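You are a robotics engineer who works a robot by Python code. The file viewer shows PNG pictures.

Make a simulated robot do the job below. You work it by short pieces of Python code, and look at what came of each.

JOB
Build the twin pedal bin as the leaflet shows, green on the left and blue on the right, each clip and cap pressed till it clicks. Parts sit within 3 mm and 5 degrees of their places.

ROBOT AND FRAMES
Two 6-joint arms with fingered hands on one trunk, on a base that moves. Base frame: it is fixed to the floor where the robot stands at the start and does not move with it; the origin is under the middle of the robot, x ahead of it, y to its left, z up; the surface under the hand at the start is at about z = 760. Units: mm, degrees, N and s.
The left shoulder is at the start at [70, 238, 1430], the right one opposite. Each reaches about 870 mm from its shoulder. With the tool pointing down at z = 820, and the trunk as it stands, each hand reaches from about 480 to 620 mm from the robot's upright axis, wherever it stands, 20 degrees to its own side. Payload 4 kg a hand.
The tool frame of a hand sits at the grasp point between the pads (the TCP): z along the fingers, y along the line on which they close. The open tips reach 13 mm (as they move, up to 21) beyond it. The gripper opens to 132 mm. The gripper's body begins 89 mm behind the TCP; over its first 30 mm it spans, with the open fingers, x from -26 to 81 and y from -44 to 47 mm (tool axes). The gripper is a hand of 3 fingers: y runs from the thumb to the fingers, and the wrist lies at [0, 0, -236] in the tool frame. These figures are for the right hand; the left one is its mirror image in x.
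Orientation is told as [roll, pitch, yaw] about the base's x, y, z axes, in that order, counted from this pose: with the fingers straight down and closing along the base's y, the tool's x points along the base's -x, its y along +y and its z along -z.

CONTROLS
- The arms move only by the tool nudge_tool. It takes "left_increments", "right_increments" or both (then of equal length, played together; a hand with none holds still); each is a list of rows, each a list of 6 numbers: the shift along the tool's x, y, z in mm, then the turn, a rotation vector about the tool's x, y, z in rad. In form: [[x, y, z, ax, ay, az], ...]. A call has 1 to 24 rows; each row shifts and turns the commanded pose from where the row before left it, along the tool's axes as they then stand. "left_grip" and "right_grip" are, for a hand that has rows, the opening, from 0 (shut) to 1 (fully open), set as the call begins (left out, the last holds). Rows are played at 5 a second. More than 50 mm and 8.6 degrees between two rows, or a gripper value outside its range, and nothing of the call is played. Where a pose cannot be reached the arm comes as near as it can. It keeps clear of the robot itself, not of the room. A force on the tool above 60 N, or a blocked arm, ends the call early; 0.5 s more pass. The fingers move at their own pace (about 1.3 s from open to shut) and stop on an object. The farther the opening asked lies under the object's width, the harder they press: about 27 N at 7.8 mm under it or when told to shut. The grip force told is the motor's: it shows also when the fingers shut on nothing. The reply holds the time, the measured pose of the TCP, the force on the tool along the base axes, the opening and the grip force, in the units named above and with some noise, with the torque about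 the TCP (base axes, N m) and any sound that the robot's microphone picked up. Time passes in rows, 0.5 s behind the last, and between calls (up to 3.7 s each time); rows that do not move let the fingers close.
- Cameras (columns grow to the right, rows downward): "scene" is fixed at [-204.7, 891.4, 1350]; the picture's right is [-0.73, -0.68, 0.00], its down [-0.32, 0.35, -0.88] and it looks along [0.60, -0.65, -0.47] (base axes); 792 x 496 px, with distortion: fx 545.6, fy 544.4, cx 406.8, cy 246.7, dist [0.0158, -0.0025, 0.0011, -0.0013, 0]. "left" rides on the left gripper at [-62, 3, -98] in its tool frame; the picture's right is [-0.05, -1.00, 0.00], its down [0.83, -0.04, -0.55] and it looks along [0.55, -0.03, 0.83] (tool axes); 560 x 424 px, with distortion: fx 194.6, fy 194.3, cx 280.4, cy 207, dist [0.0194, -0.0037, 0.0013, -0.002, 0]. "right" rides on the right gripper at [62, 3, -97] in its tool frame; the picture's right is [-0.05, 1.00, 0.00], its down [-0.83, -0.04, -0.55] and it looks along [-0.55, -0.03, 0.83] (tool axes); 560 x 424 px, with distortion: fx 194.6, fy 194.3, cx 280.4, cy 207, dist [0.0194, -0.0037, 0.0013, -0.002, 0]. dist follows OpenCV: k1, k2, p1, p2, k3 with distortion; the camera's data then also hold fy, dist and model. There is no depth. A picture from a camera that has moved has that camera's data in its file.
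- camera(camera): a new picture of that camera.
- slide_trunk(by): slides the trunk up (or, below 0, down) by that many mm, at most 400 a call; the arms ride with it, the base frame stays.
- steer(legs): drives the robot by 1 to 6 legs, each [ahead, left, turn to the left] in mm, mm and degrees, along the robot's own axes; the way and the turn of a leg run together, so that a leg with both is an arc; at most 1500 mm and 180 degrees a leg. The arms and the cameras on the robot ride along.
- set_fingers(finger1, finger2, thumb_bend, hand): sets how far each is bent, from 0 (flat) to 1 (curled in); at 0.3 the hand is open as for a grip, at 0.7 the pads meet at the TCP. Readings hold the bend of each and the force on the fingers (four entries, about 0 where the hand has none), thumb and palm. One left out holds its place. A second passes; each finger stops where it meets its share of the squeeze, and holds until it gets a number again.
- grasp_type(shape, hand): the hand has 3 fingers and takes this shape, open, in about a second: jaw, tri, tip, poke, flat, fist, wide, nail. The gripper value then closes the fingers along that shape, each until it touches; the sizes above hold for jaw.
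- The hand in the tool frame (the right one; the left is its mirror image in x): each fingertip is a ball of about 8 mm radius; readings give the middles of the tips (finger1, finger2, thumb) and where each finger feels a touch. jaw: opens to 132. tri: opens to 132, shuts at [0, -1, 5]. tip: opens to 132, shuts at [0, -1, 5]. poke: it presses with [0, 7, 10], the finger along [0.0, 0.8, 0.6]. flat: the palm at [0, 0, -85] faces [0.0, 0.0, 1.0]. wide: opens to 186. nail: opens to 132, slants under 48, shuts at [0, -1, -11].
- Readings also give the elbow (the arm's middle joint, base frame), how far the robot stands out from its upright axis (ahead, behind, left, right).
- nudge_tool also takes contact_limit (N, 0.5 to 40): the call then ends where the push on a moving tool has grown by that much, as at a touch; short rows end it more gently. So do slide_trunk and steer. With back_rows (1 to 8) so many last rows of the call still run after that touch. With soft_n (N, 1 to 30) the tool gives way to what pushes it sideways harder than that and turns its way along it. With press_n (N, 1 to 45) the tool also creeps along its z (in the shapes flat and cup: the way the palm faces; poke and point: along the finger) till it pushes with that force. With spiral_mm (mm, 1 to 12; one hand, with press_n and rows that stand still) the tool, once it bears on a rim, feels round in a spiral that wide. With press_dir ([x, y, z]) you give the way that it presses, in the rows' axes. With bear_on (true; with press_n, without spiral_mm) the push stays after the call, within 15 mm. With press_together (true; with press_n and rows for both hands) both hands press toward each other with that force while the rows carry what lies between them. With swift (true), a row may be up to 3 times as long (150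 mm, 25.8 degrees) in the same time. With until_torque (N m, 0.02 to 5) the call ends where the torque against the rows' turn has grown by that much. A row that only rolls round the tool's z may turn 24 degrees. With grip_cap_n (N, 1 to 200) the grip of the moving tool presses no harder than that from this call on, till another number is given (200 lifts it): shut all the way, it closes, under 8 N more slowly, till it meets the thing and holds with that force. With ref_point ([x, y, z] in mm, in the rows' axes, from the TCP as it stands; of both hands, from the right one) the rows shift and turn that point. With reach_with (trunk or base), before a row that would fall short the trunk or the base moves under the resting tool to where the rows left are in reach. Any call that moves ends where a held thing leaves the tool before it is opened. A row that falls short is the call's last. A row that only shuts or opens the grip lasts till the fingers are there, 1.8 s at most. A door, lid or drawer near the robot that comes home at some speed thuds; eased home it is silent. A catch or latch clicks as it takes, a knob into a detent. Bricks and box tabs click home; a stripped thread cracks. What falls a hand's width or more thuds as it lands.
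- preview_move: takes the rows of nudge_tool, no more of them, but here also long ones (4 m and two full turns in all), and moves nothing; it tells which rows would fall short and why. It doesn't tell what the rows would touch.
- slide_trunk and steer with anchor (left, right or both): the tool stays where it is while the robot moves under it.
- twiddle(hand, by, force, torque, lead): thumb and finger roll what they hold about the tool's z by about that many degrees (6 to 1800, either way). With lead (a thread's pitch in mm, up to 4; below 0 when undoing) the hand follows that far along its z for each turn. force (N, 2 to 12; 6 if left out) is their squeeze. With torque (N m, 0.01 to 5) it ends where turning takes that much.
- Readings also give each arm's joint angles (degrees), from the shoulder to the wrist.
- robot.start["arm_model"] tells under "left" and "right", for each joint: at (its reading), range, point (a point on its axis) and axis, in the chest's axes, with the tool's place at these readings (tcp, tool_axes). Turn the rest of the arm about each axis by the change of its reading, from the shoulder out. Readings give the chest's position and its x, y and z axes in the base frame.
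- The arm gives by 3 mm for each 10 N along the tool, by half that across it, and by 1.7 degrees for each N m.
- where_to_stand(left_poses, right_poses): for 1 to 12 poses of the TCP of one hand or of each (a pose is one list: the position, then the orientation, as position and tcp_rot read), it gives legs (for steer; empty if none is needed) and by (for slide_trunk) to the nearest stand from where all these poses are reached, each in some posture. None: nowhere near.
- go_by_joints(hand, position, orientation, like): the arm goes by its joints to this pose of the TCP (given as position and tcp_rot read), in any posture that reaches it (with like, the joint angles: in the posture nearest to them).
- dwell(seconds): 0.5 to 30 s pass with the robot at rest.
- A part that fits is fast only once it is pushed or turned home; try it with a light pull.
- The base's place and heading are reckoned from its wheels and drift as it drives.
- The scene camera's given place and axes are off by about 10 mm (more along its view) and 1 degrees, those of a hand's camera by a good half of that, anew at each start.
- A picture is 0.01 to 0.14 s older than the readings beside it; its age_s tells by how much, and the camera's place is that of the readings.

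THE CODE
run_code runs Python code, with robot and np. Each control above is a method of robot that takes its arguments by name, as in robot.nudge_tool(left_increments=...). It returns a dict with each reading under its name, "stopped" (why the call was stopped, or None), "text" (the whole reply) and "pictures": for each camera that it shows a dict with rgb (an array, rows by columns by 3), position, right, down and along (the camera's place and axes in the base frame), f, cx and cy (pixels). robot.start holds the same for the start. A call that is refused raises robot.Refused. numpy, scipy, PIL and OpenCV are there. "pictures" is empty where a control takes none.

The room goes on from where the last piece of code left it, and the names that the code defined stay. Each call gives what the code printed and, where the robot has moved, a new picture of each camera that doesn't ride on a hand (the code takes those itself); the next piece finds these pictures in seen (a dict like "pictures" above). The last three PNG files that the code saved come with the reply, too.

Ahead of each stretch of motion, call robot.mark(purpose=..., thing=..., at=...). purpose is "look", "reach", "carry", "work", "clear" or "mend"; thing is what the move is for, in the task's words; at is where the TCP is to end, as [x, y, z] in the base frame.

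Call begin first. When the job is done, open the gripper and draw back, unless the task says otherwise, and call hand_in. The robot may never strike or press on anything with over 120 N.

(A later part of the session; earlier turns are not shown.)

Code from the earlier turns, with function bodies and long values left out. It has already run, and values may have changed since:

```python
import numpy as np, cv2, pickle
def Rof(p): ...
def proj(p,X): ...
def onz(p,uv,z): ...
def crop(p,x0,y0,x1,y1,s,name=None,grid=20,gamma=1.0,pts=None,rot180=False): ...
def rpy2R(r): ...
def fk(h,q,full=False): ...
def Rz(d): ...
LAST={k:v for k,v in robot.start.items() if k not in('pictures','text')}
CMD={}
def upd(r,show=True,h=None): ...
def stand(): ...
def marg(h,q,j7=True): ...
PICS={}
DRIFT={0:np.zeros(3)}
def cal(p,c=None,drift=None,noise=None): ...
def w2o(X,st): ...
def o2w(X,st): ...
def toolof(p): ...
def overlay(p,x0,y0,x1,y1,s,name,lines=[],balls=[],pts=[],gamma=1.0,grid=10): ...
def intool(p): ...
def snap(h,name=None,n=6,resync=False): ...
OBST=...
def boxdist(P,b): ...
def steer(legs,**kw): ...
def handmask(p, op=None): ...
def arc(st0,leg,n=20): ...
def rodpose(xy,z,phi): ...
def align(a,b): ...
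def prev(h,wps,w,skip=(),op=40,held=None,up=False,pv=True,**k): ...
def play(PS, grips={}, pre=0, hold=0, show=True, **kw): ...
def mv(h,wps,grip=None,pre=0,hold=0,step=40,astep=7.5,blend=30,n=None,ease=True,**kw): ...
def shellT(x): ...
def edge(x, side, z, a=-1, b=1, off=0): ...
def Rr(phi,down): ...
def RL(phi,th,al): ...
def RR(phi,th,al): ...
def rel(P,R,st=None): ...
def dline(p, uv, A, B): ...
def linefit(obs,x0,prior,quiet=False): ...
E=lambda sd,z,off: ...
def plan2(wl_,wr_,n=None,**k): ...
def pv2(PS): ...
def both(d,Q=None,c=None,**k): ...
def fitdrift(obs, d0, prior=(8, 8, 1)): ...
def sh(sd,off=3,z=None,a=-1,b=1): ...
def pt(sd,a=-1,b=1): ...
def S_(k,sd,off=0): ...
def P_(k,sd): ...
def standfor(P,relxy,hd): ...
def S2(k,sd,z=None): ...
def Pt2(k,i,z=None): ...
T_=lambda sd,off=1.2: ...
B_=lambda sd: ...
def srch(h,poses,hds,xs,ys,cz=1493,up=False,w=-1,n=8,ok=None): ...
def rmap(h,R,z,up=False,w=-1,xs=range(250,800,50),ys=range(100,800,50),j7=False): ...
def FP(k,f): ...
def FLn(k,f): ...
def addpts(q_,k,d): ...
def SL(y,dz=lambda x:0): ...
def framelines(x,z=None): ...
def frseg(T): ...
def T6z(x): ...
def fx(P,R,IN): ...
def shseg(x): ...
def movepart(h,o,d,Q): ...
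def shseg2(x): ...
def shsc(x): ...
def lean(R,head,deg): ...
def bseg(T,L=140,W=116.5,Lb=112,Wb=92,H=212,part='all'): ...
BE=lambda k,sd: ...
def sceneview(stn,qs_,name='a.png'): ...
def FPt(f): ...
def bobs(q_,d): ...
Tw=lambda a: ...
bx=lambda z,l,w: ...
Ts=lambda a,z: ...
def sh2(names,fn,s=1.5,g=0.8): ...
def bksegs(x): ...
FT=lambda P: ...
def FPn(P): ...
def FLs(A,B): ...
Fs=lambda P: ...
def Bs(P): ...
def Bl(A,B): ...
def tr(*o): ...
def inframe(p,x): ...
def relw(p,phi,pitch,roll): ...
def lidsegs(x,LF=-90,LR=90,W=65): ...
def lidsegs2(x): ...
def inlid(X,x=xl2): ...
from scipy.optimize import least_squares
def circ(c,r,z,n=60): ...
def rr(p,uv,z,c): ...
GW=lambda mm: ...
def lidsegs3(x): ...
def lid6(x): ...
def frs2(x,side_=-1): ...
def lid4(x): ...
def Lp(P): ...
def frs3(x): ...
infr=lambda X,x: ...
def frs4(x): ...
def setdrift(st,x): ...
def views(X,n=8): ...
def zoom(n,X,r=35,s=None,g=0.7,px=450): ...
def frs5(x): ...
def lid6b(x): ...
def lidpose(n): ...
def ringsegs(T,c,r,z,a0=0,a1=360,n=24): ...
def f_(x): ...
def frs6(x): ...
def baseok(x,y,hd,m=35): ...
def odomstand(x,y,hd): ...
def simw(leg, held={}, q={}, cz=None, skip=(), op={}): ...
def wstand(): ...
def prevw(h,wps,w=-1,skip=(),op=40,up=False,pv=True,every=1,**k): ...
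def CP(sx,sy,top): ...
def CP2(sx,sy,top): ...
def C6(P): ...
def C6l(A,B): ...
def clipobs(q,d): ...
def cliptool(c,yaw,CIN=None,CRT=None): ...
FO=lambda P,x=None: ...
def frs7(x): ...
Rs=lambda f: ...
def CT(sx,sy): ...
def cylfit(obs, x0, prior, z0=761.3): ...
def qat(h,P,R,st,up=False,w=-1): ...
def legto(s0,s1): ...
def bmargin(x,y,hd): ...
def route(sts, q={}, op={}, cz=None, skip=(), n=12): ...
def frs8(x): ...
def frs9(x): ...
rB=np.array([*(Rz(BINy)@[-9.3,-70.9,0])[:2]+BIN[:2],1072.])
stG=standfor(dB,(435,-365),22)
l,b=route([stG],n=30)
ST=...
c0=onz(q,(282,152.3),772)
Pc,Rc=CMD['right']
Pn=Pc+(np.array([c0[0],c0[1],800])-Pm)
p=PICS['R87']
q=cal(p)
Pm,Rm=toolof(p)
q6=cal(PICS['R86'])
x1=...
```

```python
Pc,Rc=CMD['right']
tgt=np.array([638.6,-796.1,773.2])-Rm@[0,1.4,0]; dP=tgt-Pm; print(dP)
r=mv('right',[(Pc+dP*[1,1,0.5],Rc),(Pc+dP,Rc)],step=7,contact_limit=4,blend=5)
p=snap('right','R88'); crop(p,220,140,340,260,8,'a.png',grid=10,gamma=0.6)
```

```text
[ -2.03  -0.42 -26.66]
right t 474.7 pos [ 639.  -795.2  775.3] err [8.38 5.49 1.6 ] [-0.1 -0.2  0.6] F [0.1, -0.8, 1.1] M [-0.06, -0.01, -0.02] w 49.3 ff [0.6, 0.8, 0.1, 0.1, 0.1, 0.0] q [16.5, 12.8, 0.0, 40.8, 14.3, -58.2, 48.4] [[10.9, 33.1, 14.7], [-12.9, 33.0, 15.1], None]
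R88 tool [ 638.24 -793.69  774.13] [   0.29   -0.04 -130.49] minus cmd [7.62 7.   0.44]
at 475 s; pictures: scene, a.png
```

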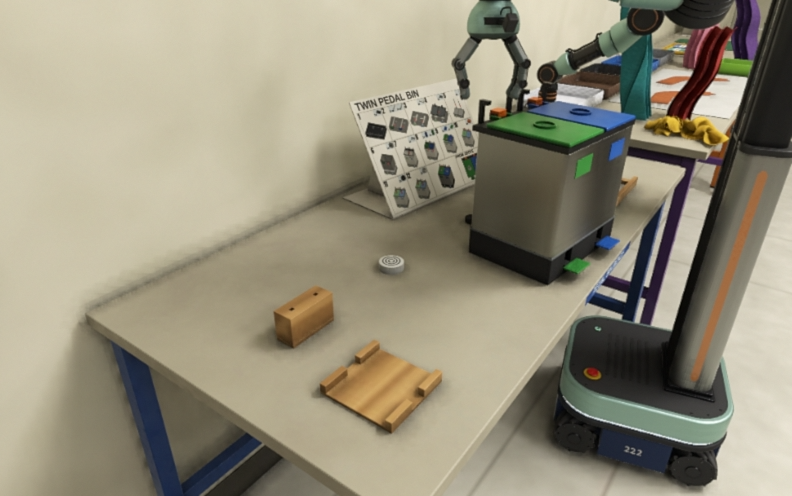

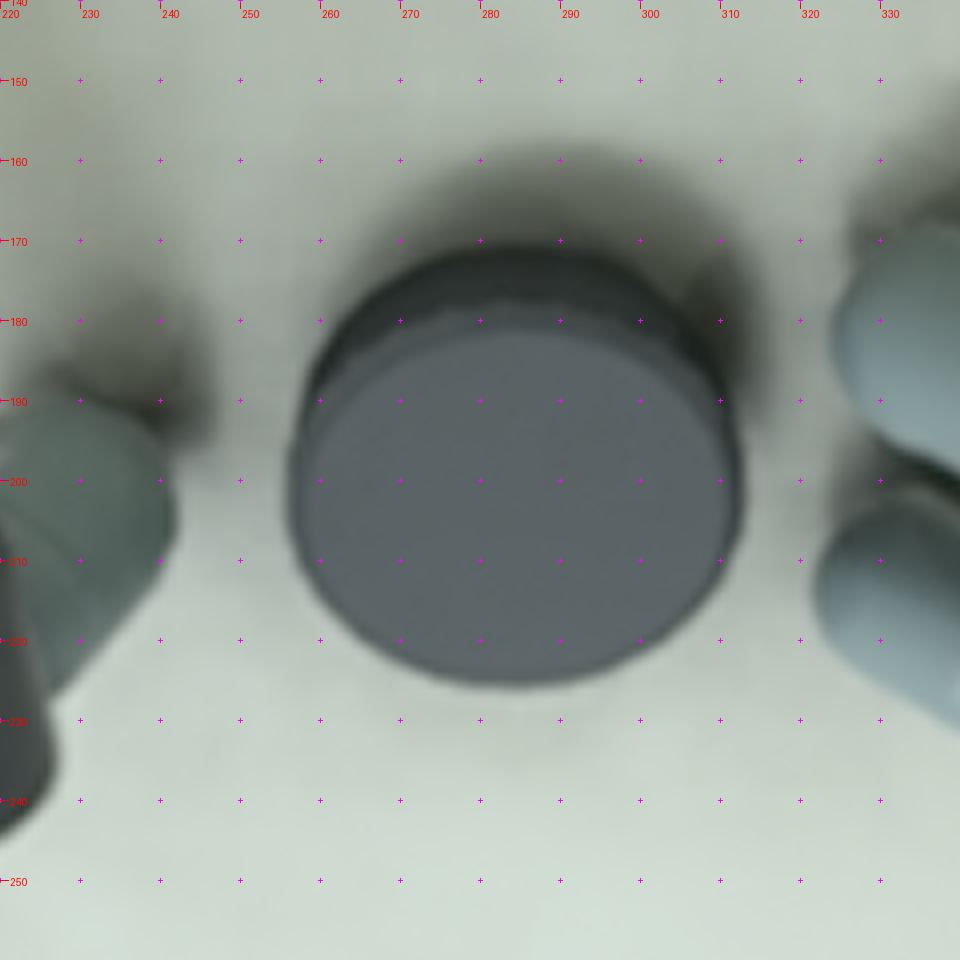

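```python
Pc,Rc=CMD['right']
r=play({'right':[(Pc,Rc)]},{'right':GW(22)},hold=4,grip_cap_n=8)
p=snap('right','R89'); crop(p,220,140,340,260,8,'a.png',grid=10,gamma=0.6); print(LAST['right_fingertips'],LAST['right_grasp_force'])
```

```text
right t 475.8 pos [ 639.1 -794.7  775.1] err [8.48 5.99 1.4 ] [ 0.  -0.1  0.6] F [0.07, 0.04, 2.39] M [0.01, -0.06, 0.04] w 28.3 ff [3.9, 3.5, 0.1, 0.1, 6.9, 0.0] q [16.7, 12.8, 0.0, 40.5, 14.3, -58.2, 48.3] [[9.5, 16.6, 8.4], [-9.3, 16.5, 5.6], [0.1, -16.0, 5.5]]
R89 tool [ 638.25 -793.32  773.94] [   0.22   -0.05 -130.49] minus cmd [7.63 7.37 0.25]
[[11.7, 20.8, 5.7], [-11.9, 21.6, 4.3], [-0.3, -23.0, 4.0]] 8.4
at 476 s; pictures: scene, a.png
```

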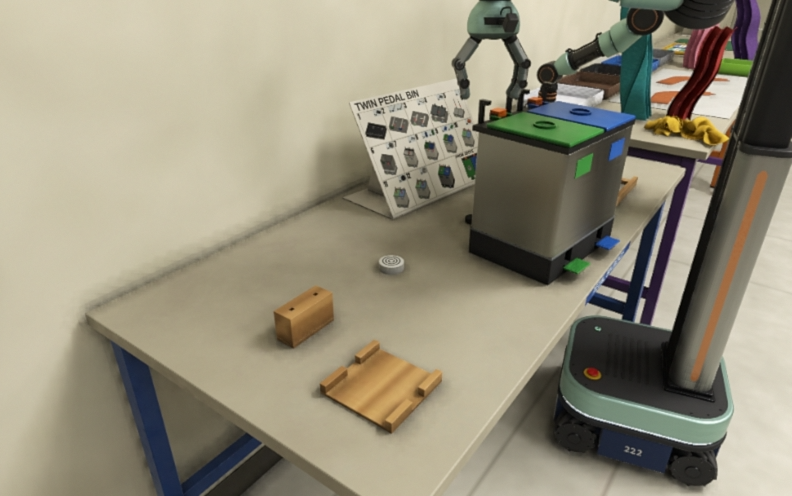

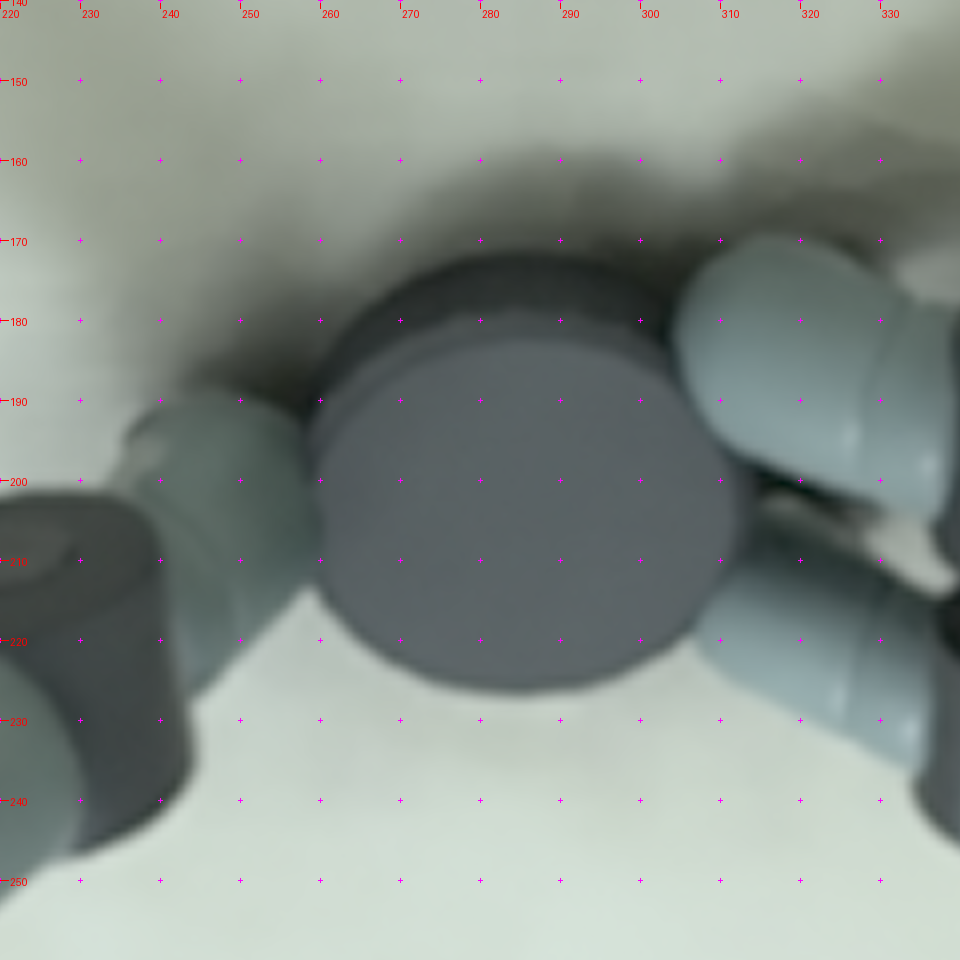

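```python
DRIFT[ST][:2]+=np.array([686,-748])-o2w([638.6,-796.1,0],ST)[:2]; print(DRIFT[ST],wstand())
def tipclear(h,q,sts,r=28,n=30):
    s=wstand(); cz=s[3]; s=s[:3]; best=(999,); path=[]
    for t in sts:
        for a in arc(tuple(s)+(cz,),legto(s,t),n):
            P,R=fk(h,np.array(q))[:2]; Q=Rz(a[2]); P=Q@P+[a[0],a[1],cz]+Q@[4,-2,0]; path.append(P)
            C=np.array([P+[r*np.cos(t_),r*np.sin(t_),-15] for t_ in np.linspace(0,6.28,9)])
            for nm,b in OBST.items():
                if nm!='bin': best=min(best,(round(float(boxdist(C,b).min())),nm))
        s=t
    return best,np.round(path[::6]).tolist()
Pc,Rc=CMD['right']; off=Pc-toolof(PICS['R89'])[0]
Pcar,Rcar=rel([630,-200,1112],rpy2R([0,0,-195]))
Wd=[(Pc+[0,0,35],Rc),rel([520,-290,960],rpy2R([0,0,-172])),(Pcar+off,Rcar)]
prevw('right',Wd,op=30,every=2)
qR=qat('right',Pcar,Rcar,stand())
for hd in (45,55,65,72):
    stP=standfor(rB,(630,-200),hd); l,b=route([stP],q={'right':qR}); print(hd,np.round(stP),np.round(l),b,tipclear('right',qR,[stP]))
```

```text
[ 6.46 27.08  3.55] (np.float64(139.44999017972623), np.float64(-580.0198024603534), np.float64(22.55), 1491.4)
[ 631. -801.  793.] [ 12.  14.   0.  50.  15. -64.  50.] 28 (39, 'table', 'dist')
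[ 650. -767.  859.] [ 11.  12.   0.  66.  13. -78.  62.] 35 (105, 'table', 'dist')
[ 674. -726.  920.] [ 15.   9.   0.  73.   9. -88.  73.] 27 (160, 'wall', 'cam')
[ 699. -684.  980.] [ 22.   5.   0.  75.   5. -97.  84.] 18 (129, 'wall', 'cam')
[ 724. -641. 1039.] [  30.    1.    0.   73.    1. -103.   94.] 12 (98, 'wall', 'cam')
[ 750. -597. 1097.] [  40.   -3.    0.   67.   -2. -107.  104.] 8 (69, 'wall', 'cam')
[ 757. -586. 1112.] [  43.   -4.    0.   64.   -3. -108.  107.] 7 (62, 'wall', 'cam')
12 every row is in reach
right fingertips at the last pose, as now bent (base frame): [[773.0, -599.0, 
45 [-280. -502.   45.] [[-307.  300.   22.]] {'base': (79, 'leg'), 'left': (82, 'post0', 'dist'), 'right': (28, 'post3', 'dist')} ((5, 'post3'), [[798.0, -523.0, 1112.0], [707.0, -441.0, 1112.0], [611.0, -365.0, 1112.0], [508.0, -298.0, 1112.0], [400.0, -240.0, 1112.0]])
55 [-218. -599.   55.] [[-295.  212.   32.]] {'base': (79, 'leg'), 'left': (82, 'post0', 'dist'), 'right': (27, 'post3', 'dist')} ((5, 'post3'), [[798.0, -523.0, 1112.0], [713.0, -434.0, 1112.0], [618.0, -355.0, 1112.0], [514.0, -288.0, 1112.0], [404.0, -233.0, 1112.0]])
65 [-141. -685.   65.] [[-281.  121.   42.]] {'base': (79, 'leg'), 'left': (82, 'post0', 'dist'), 'right': (27, 'post3', 'dist')} ((5, 'post3'), [[798.0, -523.0, 1112.0], [718.0, -427.0, 1112.0], [625.0, -345.0, 1112.0], [521.0, -277.0, 1112.0], [407.0, -227.0, 1112.0]])
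72 [ -78. -735.   72.] [[-270.   56.   49.]] {'base': (79, 'leg'), 'left': (82, 'post0', 'dist'), 'right': (26, 'post3', 'dist')} ((5, 'post3'), [[798.0, -523.0, 1112.0], [723.0, -423.0, 1112.0], [631.0, -337.0, 1112.0], [525.0, -270.0, 1112.0], [409.0, -222.0, 1112.0]])
at 476 s; pictures: scene
```

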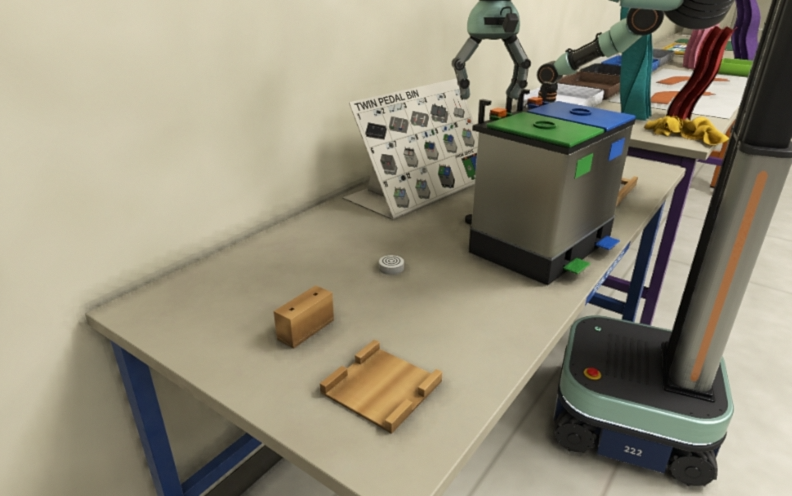

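```python
Pcar,Rcar=rel([645,-195,1131],rpy2R([0,0,-195]))
Wd=[(Pc+[0,0,35],Rc),rel([525,-290,965],rpy2R([0,0,-172])),(Pcar+off,Rcar)]
prevw('right',Wd,op=30,every=20,step=36)
qR=qat('right',Pcar,Rcar,stand()); print(qR.round(),marg('right',qR))
robot.mark(purpose='carry',thing='first filter disc',at=[float(v) for v in Pcar])
r=mv('right',Wd,step=36)
p=snap('right','R90'); crop(p,220,140,340,260,8,'a.png',grid=10,gamma=0.6)
stP=standfor(rB,(645,-195),70); l,b=route([stP]); print(np.round(stP),np.round(l),b,tipclear('right',LAST['right_joint angles'],[stP]))
```

```text
[ 631. -801.  791.] [ 13.  13.   0.  49.  15. -63.  50.] 27 (37, 'table', 'dist')
[ 769. -576. 1131.] [  48.   -4.    0.   60.   -3. -108.  107.] 7 (49, 'wall', 'cam')
14 every row is in reach
right fingertips at the last pose, as now bent (base frame): [[786.0, -589.0, 
[  50.   -5.    0.   56.   -3. -106.  108.] 9.192985271756228
right t 479.8 pos [ 770.7 -569.7 1129.7] err [ 1.48  6.65 -1.05] [-0.2 -0.2  0.4] F [0.4, -1.2, -0.6] M [0.01, 0.03, 0.02] w 27.7 ff [3.4, 3.3, 0.1, 0.0, 6.2, 0.0] q [47.1, -4.5, 0.0, 61.3, -3.4, -108.1, 106.9] [[7.7, 15.4, 5.6], [-8.2, 17.0, 5.9], [0.1, -14.6, 4.6]]
R90 tool [ 772.62 -570.5  1130.66] [   0.23    0.02 -175.48] minus cmd [ 3.4   5.85 -0.09]
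[ -97. -738.   70.] [[-285.   64.   47.]] {'base': (79, 'leg'), 'left': (82, 'post0', 'dist'), 'right': (50, 'post3', 'dist')} ((28, 'post3'), [[802.0, -521.0, 1135.0], [724.0, -424.0, 1135.0], [631.0, -343.0, 1135.0], [525.0, -278.0, 1135.0], [409.0, -232.0, 1135.0]])
at 480 s; pictures: scene, a.png
```

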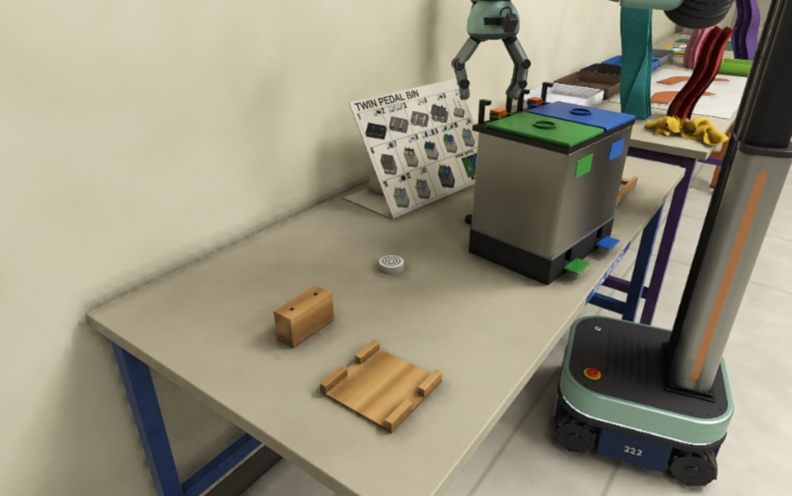

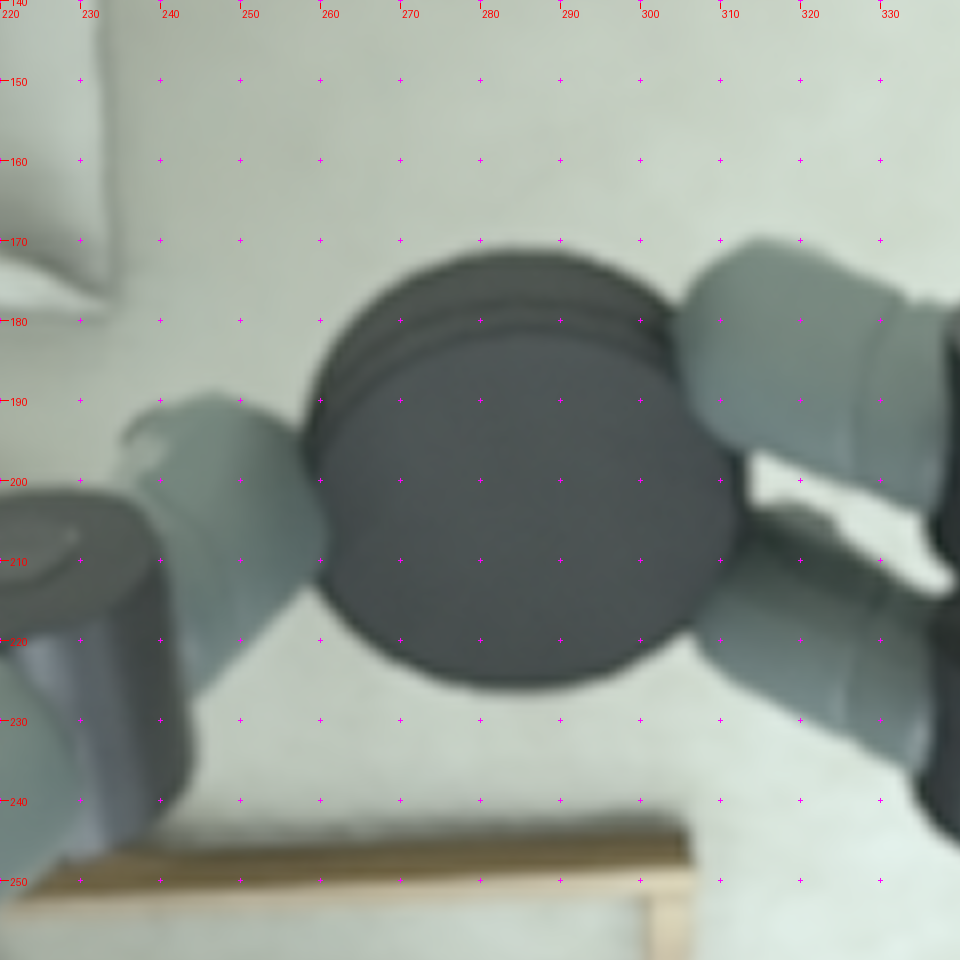

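```python
robot.mark(purpose='carry',thing='first filter disc',at=[float(v) for v in w2o([rB[0],rB[1],1130],ST)])
r=steer(l); ST+=1; DRIFT[ST]=DRIFT[ST-1].copy(); print(r['stopped'],stand(),wstand())
r=upd(robot.dwell(seconds=0.8),False)
p=snap('right','R91'); crop(p,0,0,560,424,2,'a.png'); crop(p,220,100,340,240,7,'b.png',grid=10)
```

```text
time: 482.9 | left_position: [-433.0, -138.0, 1127.0] | left_tcp_rot: [0.3, -2.4, -171.1] | left_force: [-0.7, -0.1, 0.5] | left_moment: [-0.03, -0.01, 0.02] | left_gripper_width: 71.4 | left_grasp_force: 0.0 | left_finger forces: [0.1, 0.0, 0.1, 0.1, 0.0, 0.1] | left_fingertips: [[-11.8, 43.6, 5.5], [11.3, 43.9, 6.2], [0.0, -45.3, 2.8]] | left_joint angles: [9.8, 53.7, 0.0, 96.0, 53.0, -104.9, -143.7] | right_position: [288.0, -227.9, 1131.6] | right_tcp_rot: [0.3, 0.2, -127.5] | right_force: [0.8, 0.6, -0.1] | right_moment: [0.02, -0.01, 0.01] | right_gripper_width: 27.2 | right_grasp_force: 7.3 | right_finger forces: [3.4, 3.1, 0.1, 0.0, 6.3, 0.0] | right_fingertips: [[11.7, 20.8, 5.7], [-11.9, 21.6, 4.3], [-0.3, -23.0, 4.0]] | right_touch: [[7.7, 16.2, 6.2], [-8.1, 17.3, 5.9], [-0.1, -15.0, 5.0]] | right_joint angles: [46.9, -4.5, 0.0, 61.6, -3.4, -108.3, 106.8] | robot x, y, heading: [-145.0, -739.4, 67.3] | chest position: [-142.5, -734.5, 1491.3] | stops so far: 1
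   left meas-cmd [ 0.38  2.49 -2.32] [-0.63  0.02  0.01]
   right meas-cmd [3.77 2.31 0.85] [-0.02 -0.36  0.2 ]
None (-145.0, -739.4, 67.3, 1491.3) (np.float64(-99.60722268139097), np.float64(-739.9289609819168), np.float64(70.85), 1491.3)
R91 tool [ 289.99 -226.47 1129.38] [   0.12    0.1  -127.63] minus cmd [ 5.76  3.74 -1.37]
at 484 s; pictures: scene, a.png, b.png
```

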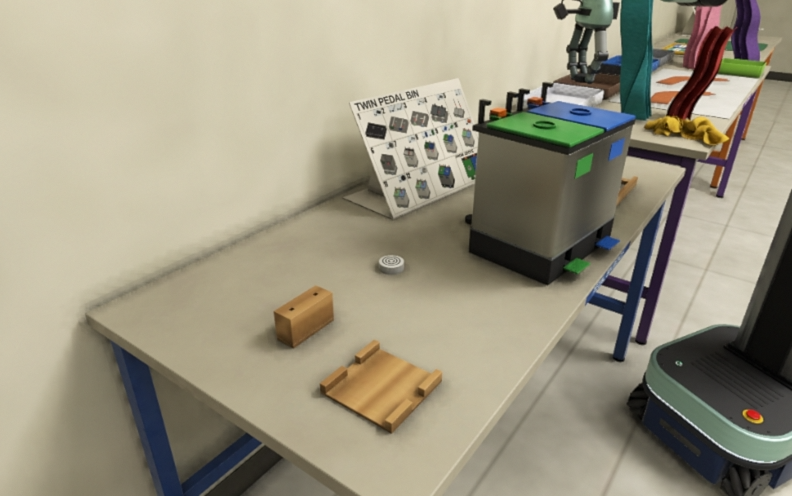

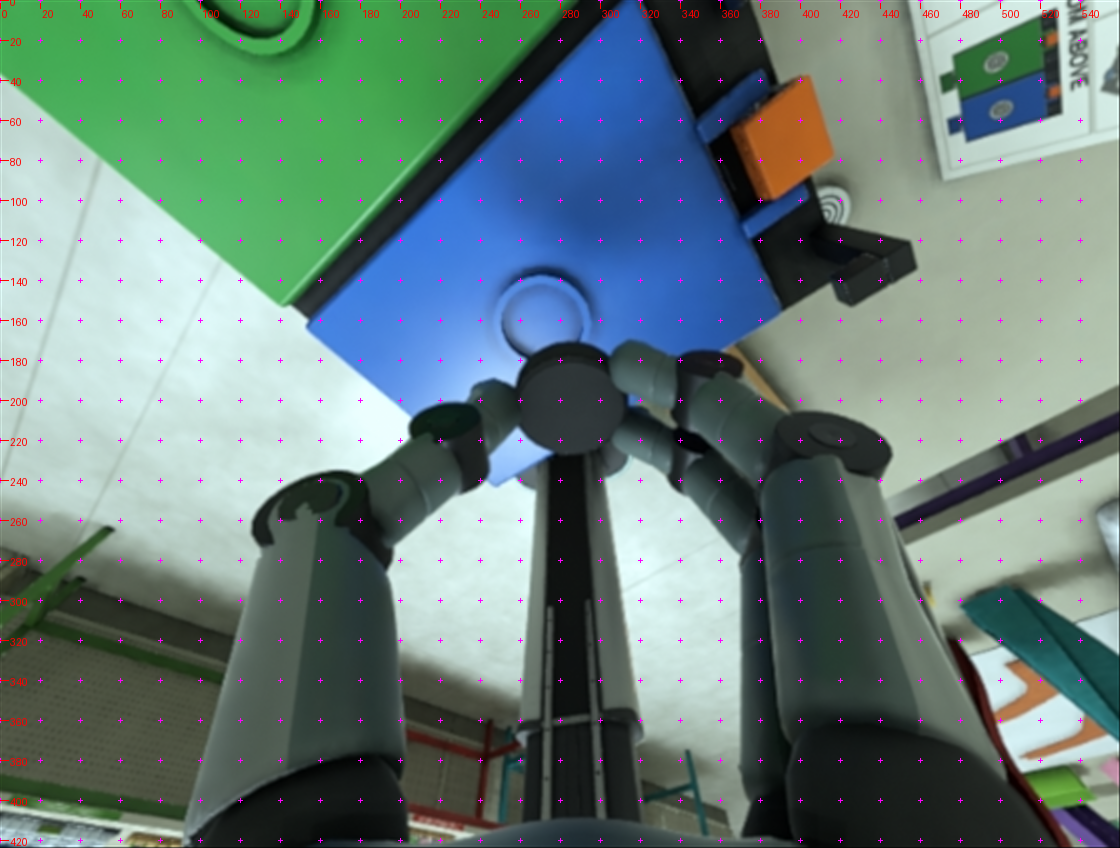

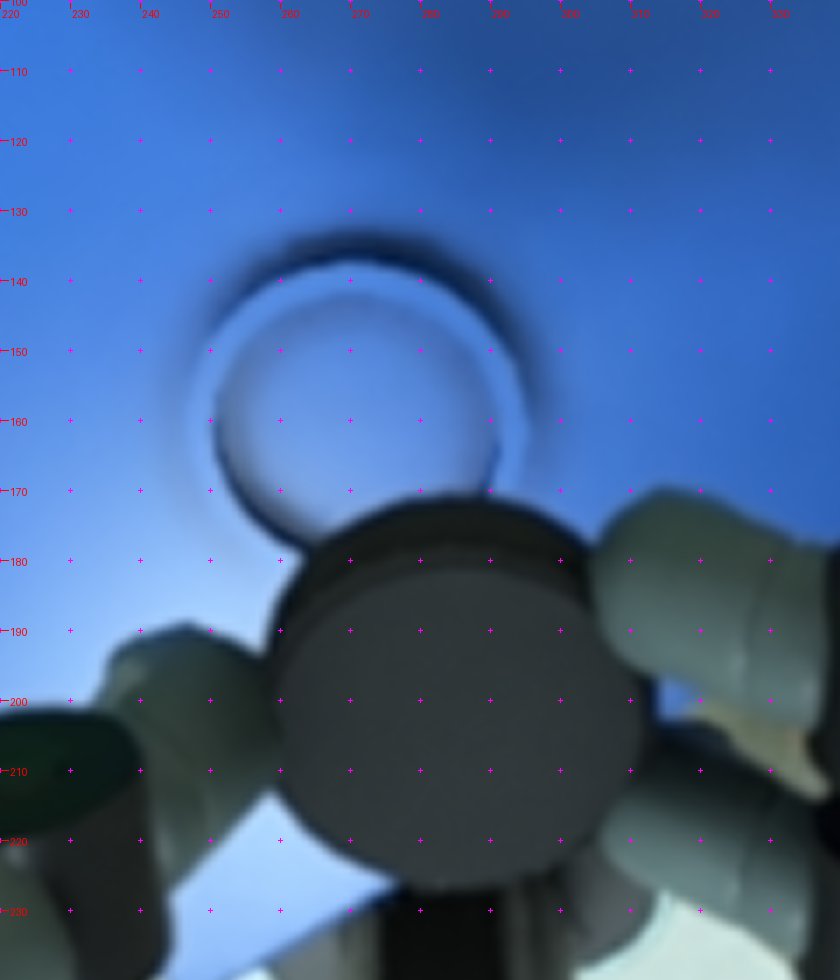

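```python
def cres(p,c,r,z,pts):
    U=proj(p,circ(c,r,z,360)); o=[]
    for u in pts:
        D=np.linalg.norm(U-u,axis=1); i=D.argmin(); t=U[(i+1)%359]-U[i-1]; t/=np.linalg.norm(t); o.append(t[0]*(u[1]-U[i,1])-t[1]*(u[0]-U[i,0]))
    return o
def radial(p,c,r,z,angs,pol,w=2.5,mask=None):
    # sub-pixel edge points near the projected circle; pol=+1: brighter outward
    from scipy.ndimage import map_coordinates
    G=p['rgb'].astype(float).mean(2); out=[]
    for a in np.radians(angs):
        e=np.array([np.cos(a),np.sin(a),0]); t=np.array([-e[1],e[0],0]); X=np.array([c[0],c[1],z])+r*e
        u=proj(p,X[None])[0]; tt=proj(p,(X+t)[None])[0]-u; tt/=np.linalg.norm(tt); n=np.array([tt[1],-tt[0]])
        if (proj(p,(X+e)[None])[0]-u)@n<0: n=-n
        if mask is not None and mask[int(round(u[1])),int(round(u[0]))]: continue
        s=np.arange(-w-1,w+1.01,0.1); v=np.mean([map_coordinates(G,(u+s[:,None]*n+k*tt)[:,::-1].T,order=3) for k in (-1,0,1)],0)
        g=pol*np.gradient(v,s); i=10+g[10:-10].argmax()
        if 10<i<len(s)-11 and g[i]>1.5: out.append(u+s[i]*n)
    return np.array(out)
def camang(p,c): return np.degrees(np.arctan2(*(np.array(p['position'])[:2]-np.array(c)[:2])[::-1]))
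def fitring(p,c0,z0,mask=None,zs=1.5,name=None,near=75,far=(70,290),box=None):
    x=np.array([c0[0],c0[1],z0]); a0=camang(p,c0)
    for w in (3,1.6):
        A=radial(p,x,22.2,x[2],a0+np.arange(-near,near+1,7.5),-1,w,mask); B=radial(p,x,18.65,x[2],a0+np.arange(far[0],far[1]+1,7.5),+1,w,mask)
        f=lambda y:np.r_[np.array(cres(p,y[:2],22.2,y[2],A)+cres(p,y[:2],18.65,y[2],B))/0.3,(y[2]-z0)/zs]
        s=least_squares(f,x,loss='soft_l1',diff_step=1e-5); x=s.x
    print('ring',x,len(A),len(B),'rms',np.sqrt(np.mean((f(x)[:-1]*0.3)**2)).round(2))
    if name:
        u=proj(p,x[None])[0]; b=box or (int(u[0]-55),int(u[1]-50),int(u[0]+55),int(u[1]+55))
        C=[circ(x[:2],r_,x[2],48) for r_ in (22.2,18.65)]
        overlay(p,*b,8,name,lines=[(c_[i],c_[i+1]) for c_ in C for i in range(0,47,2)],gamma=0.8)
    return x
p=PICS['R91']; q=cal(p); Pm,Rm=toolof(p)
Mk=np.zeros((424,560),np.uint8); cv2.circle(Mk,(285,199),32,1,-1); cv2.circle(Mk,(318,184),18,1,-1); cv2.circle(Mk,(247,205),19,1,-1); Mk=(Mk>0)|handmask(p)
xr1=fitring(q,onz(q,(270.5,161),1059),1059,Mk,name='a.png')
print('tool',Pm,o2w(xr1,ST))
# disc in tool frame (camera re-posed with the tool pointing down at the origin)
def toolcam(p):
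    T=intool(p); Rk=rpy2R([0,0,0]); k=dict(T); k['position']=Rk@T['position']; k['right'],k['down'],k['along']=Rof(T)@Rk.T; return k,Rk
k,R00=toolcam(PICS['R90'])
A=radial(k,[0,1.4],17.6,-13.5,np.arange(-60,61,10)+180,+1,4); B=radial(k,[0,1.4],16.3,-0.7,np.arange(-45,46,10),+1,4); print(A.round(1).tolist(),B.round(1).tolist())
for zb in (-12.5,-13.5,-14.5):
    s=least_squares(lambda y:np.array(cres(k,y[:2],y[2],zb,A)+cres(k,y[:2],y[2]-1.35,zb+y[3],B)),[0,1.4,17.6,12.8],diff_step=None,x_scale=1); print(zb,s.x,np.abs(s.fun).max().round(2))
```

```text
ring [ 282.73 -220.47 1056.81] 21 16 rms 0.17
tool [ 289.99 -226.47 1129.38] [ 295.17 -195.51 1056.81]
[[304.6, 183.1], [304.3, 178.3], [300.9, 175.4], [296.8, 173.3], [292.4, 171.7], [287.7, 170.9], [282.9, 171.0], [278.2, 171.7], [273.8, 173.1], [269.7, 175.2], [266.2, 177.8], [263.2, 180.8], [260.7, 184.1]] [[266.8, 221.3], [270.5, 223.5], [274.5, 225.3], [278.8, 226.3], [283.2, 226.7], [287.7, 226.5], [292.2, 225.9], [296.5, 224.7], [300.4, 222.6], [304.1, 220.3]]
-12.5 [-0.97  1.49 16.2  16.  ] 1.84
-13.5 [-0.41  1.49 16.34 16.13] 1.84
-14.5 [ 0.17  1.48 16.49 16.26] 1.84
at 484 s; pictures: a.png
```

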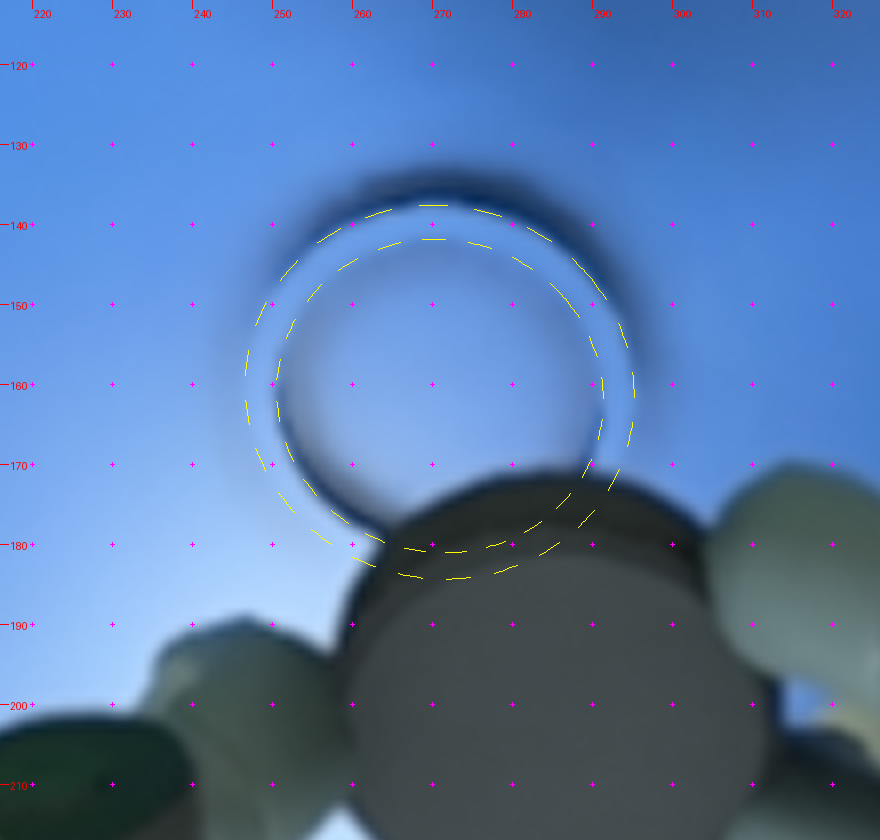

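```python
DIN=np.array([0.1,1.45,13.5])
Pc,Rc=CMD['right']
tgt=np.array([xr1[0]+0.1,xr1[1]+0.2,1067.0])-Rm@DIN; dP=tgt-Pm; print(dP)
robot.mark(purpose='carry',thing='first filter disc',at=[float(tgt[0]),float(tgt[1]),1072])
r=mv('right',[(Pc+dP*[1,1,0.55],Rc),(Pc+dP,Rc)],step=14,blend=10)
p=snap('right','R92'); q=cal(p); Pm,Rm=toolof(p)
xr2=fitring(q,xr1,1057.5,Mk,name='a.png'); dc=Pm+Rm@DIN; print('disc bottom',dc,'ring-disc',xr2-dc,(xr2-dc)@Rm)
```

```text
[ -8.4    7.   -48.89]
right t 485.2 pos [ 283.1 -220.4 1081.1] err [ 7.27  2.81 -0.77] [-0.  -0.4  0.2] F [0.4, -0.7, 0.4] M [-0.02, 0.03, 0.01] w 27.2 ff [3.5, 3.3, 0.0, 0.0, 6.3, 0.0] q [46.0, -5.3, 0.0, 54.4, -3.9, -100.2, 107.7] [[8.0, 16.5, 5.8], [-8.4, 16.5, 5.9], [-0.1, -15.6, 5.0]]
R92 tool [ 281.8  -220.76 1081.45] [  -0.01    0.04 -127.57] minus cmd [ 5.97  2.45 -0.41]
ring [ 282.7  -222.04 1058.35] 12 0 rms 0.41
disc bottom [ 283.01 -221.55 1067.95] ring-disc [-0.32 -0.49 -9.6 ] [-0.59  0.05  9.6 ]
at 485 s; pictures: scene, a.png
```

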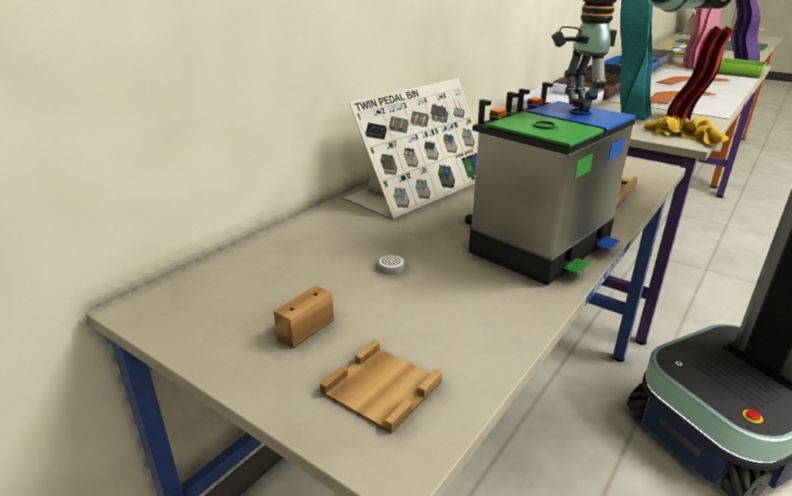

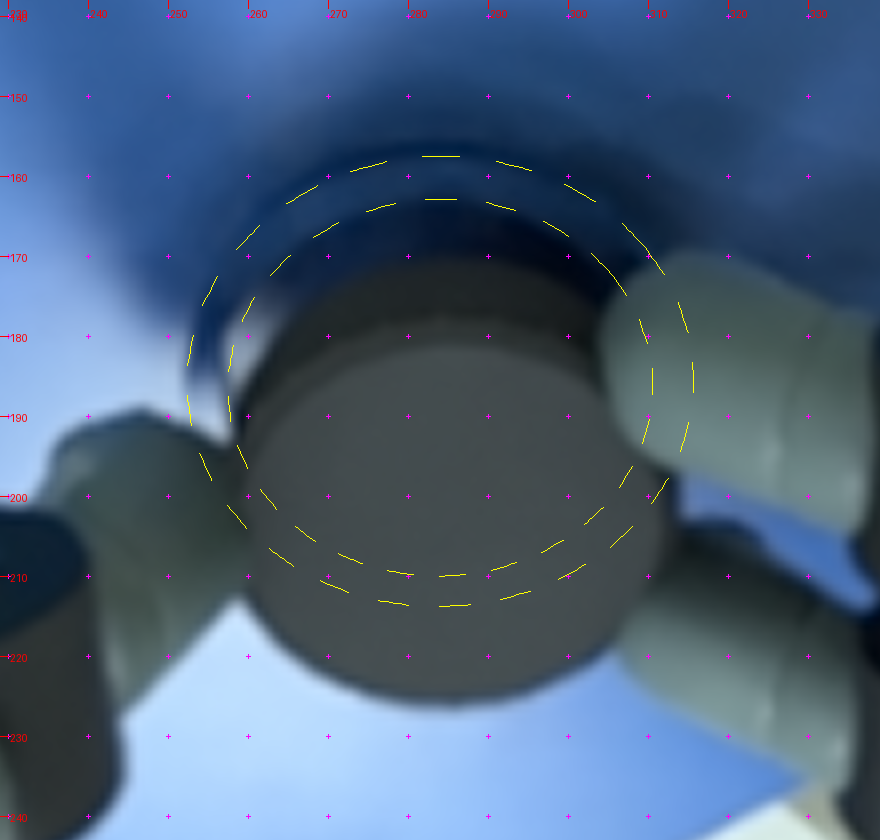

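```python
Pc,Rc=CMD['right']; d=Rm@[-0.7,0,0]; d[2]=0
r=mv('right',[(Pc+d+[0,0,-5],Rc),(Pc+d+[0,0,-16],Rc)],step=3,blend=3,contact_limit=2.5,ease=False)
p=snap('right','R93'); q=cal(p); Pm,Rm=toolof(p); crop(p,225,140,345,250,8,'b.png',grid=10,gamma=0.5); print(LAST['right_touch'])
```

```text
right t 486.8 pos [ 281.2 -221.2 1071.5] err [5.8  2.56 5.63] [-0.1 -0.3  0.2] F [-0.6, -0.3, 0.3] M [-0.02, -0.01, -0.01] w 28.0 ff [4.1, 2.9, 0.0, 0.0, 6.4, 0.0] q [45.7, -5.2, 0.0, 53.3, -3.9, -98.8, 107.8] [[8.3, 15.5, 4.9], [-7.4, 17.0, 5.6], [0.1, -14.5, 5.7]]
STOPPED stopped in row 5 (right hand): the force on the tool changed by as much as was asked; the commanded pose now lies on the row's line, as far along as the tool got
R93 tool [ 282.45 -220.05 1072.55] [   0.11    0.13 -127.59] minus cmd [0.63 0.57 0.53]
[[8.3, 15.5, 4.9], [-7.4, 17.0, 5.6], [0.1, -14.5, 5.7]]
at 487 s; pictures: scene, b.png
```

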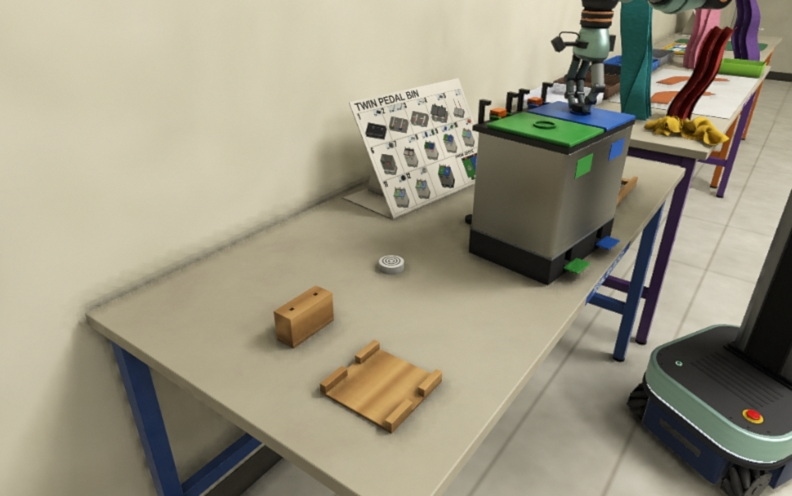

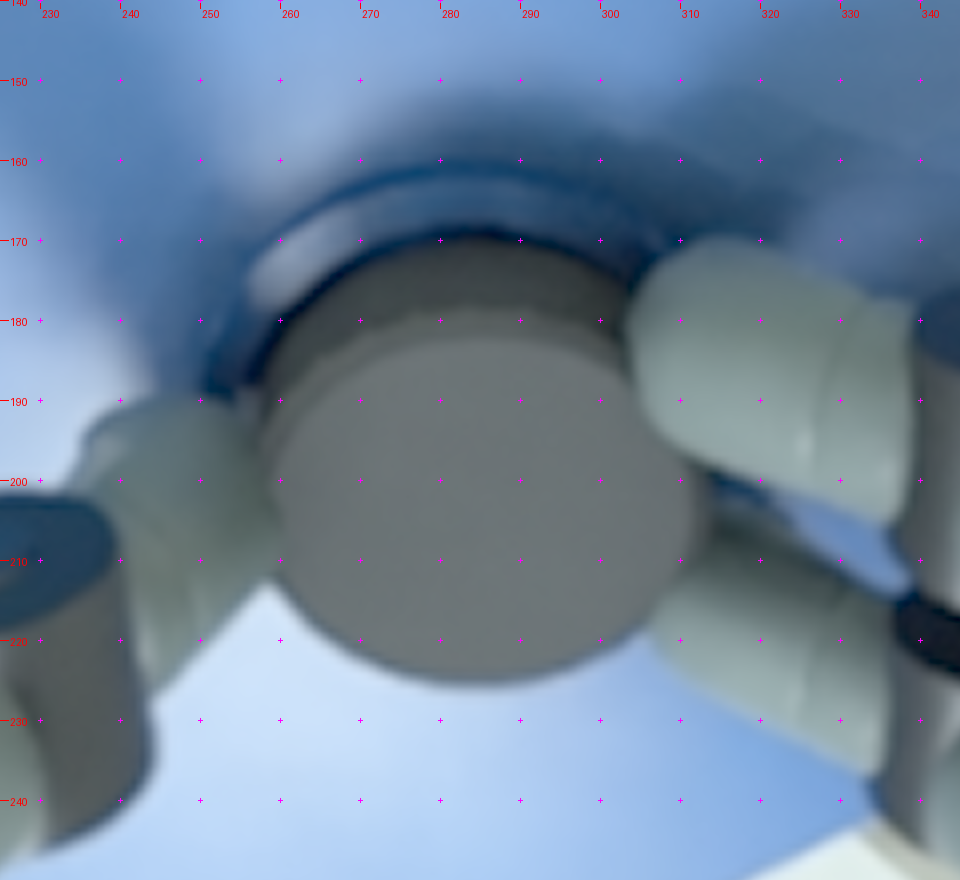

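```python
k,_=toolcam(PICS['R93'])
for z in (-12.5,-13.5,-14.5):
    print(z,'outer',onz(k,(283,162.2),z).round(1),'inner',onz(k,(283,168.5),z).round(1),'disc bottom before',onz(k,(285,170.9),z).round(1))
Mk2=Mk.copy()
for z in (-12.5,-13.5,-14.5):
    A=radial(k,[1,1.4],22.2,z,180+np.arange(-60,45,5),-1,2.5); B=radial(k,[1,1.4],18.65,z,180+np.arange(-60,45,5),+1,2.0)
    s=least_squares(lambda y:np.array(cres(k,y[:2],22.2,z,A)+cres(k,y[:2],18.65,z,B))/.3,[1,1.4],loss='soft_l1',diff_step=1e-3); print(z,s.x,len(A),len(B),(s.fun*.3).round(1).tolist())
C=[circ(s.x,r_,-14.5,48) for r_ in (22.2,18.65)]
overlay(k,240,150,330,235,11,'a.png',lines=[(c_[i],c_[i+1]) for c_ in C for i in range(0,47,2)],gamma=0.45)
crop(PICS['R92'],240,150,330,235,11,'b.png',grid=10,gamma=0.45)
```

```text
-12.5 outer [-22.6   1.7 -12.5] inner [-18.6   1.5 -12.5] disc bottom before [-17.    2.7 -12.5]
-13.5 outer [-22.2   1.7 -13.5] inner [-18.2   1.5 -13.5] disc bottom before [-16.6   2.7 -13.5]
-14.5 outer [-21.9   1.7 -14.5] inner [-17.8   1.5 -14.5] disc bottom before [-16.2   2.7 -14.5]
-12.5 [-0.38  1.02] 16 10 [-2.3, 0.9, 1.0, 0.5, 0.0, -0.2, -0.1, -0.2, -0.0, 0.0, 0.0, 0.1, -0.0, 0.1, 0.2, 0.3, -0.2, 0.1, 0.1, -0.1, 0.0, -0.1, -0.2, -0.1, -0.2, -0.3]
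-13.5 [-0.    0.98] 17 19 [-1.3, 1.1, 1.2, 0.5, 0.0, -0.2, -0.0, -0.1, -0.1, 0.1, -0.1, 0.1, -0.0, 0.2, 0.2, 0.3, 0.3, -1.9, -0.0, 0.2, 0.0, 0.0, -0.0, -0.1, -0.2, -0.1, 0.1, 0.2, 0.1, -0.0, -0.1, -0.1, -0.2, -0.2, -0.2, -0.3]
-14.5 [0.37 0.95] 17 20 [-1.1, 1.1, 1.4, 0.6, 0.0, -0.2, -0.0, -0.1, -0.1, 0.1, -0.0, 0.1, 0.0, 0.2, 0.2, 0.3, 0.4, -1.8, 0.0, 0.0, 0.2, 0.0, 0.0, -0.1, -0.3, -0.2, -0.1, 0.1, 0.1, 0.1, -0.1, -0.1, -0.0, -0.2, -0.2, -0.2, -0.3]
at 487 s; pictures: a.png, b.png
```

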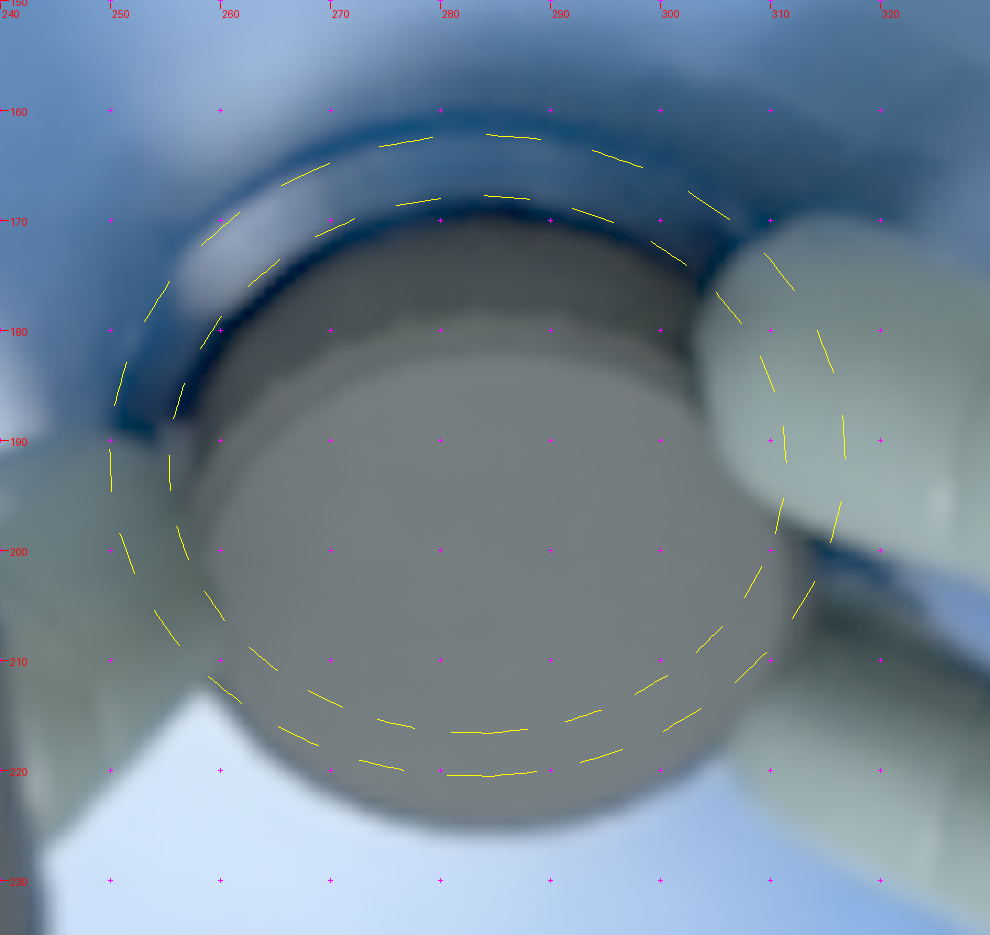

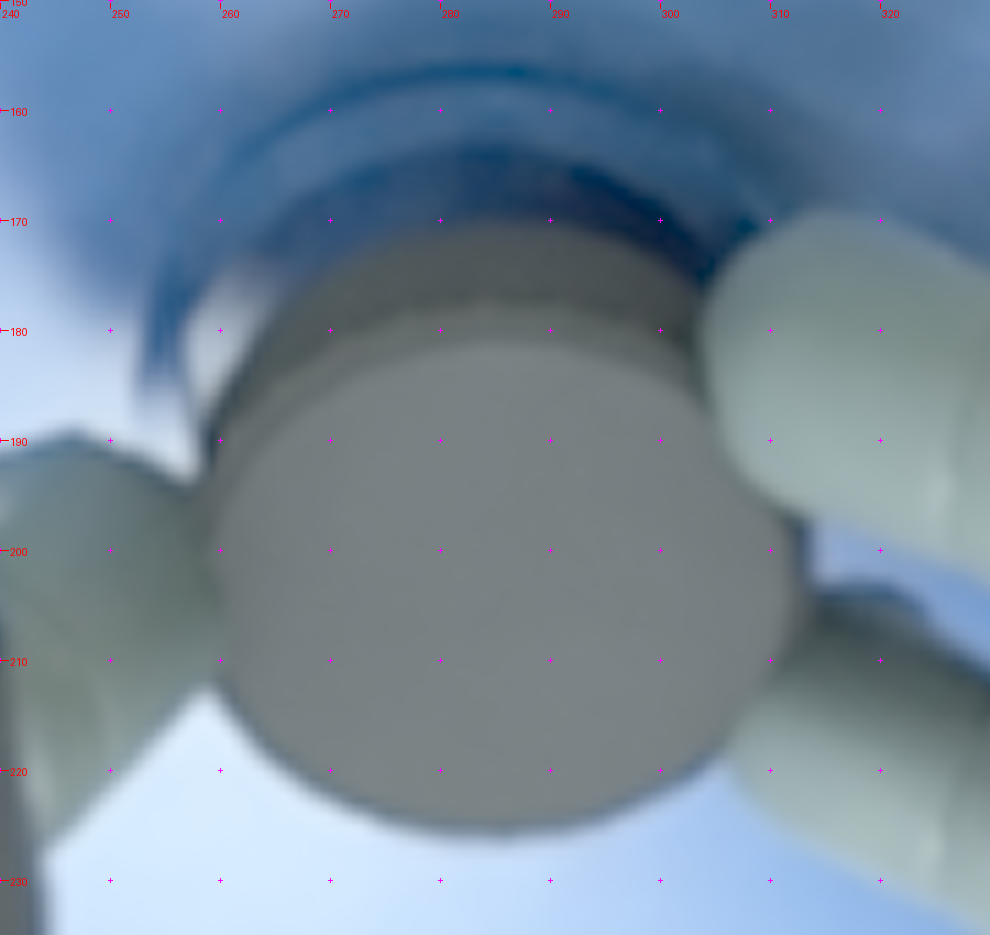

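```python
Pc,Rc=CMD['right']; d=Rm@[-0.6,-0.3,0]; d[2]=0
r=play({'right':[(Pc+d,Rc)]},{'right':GW(42)},hold=2)
p=snap('right','R94'); k,_=toolcam(p); crop(p,240,150,330,235,11,'a.png',grid=10,gamma=0.45)
```

```text
right t 488.3 pos [ 280.5 -220.9 1071.6] err [-0.72  0.02 -0.43] [ 0.  -0.1  0. ] F [-0.22, 0.01, 0.24] M [0.01, -0.01, -0.01] w 41.8 ff [0.1, 0.0, 0.0, 0.0, 0.1, 0.1] q [45.7, -5.3, 0.0, 53.2, -3.9, -98.7, 107.8] 
R94 tool [ 282.13 -220.68 1072.98] [   0.17    0.1  -127.55] minus cmd [0.91 0.24 0.95]
at 488 s; pictures: scene, a.png
```

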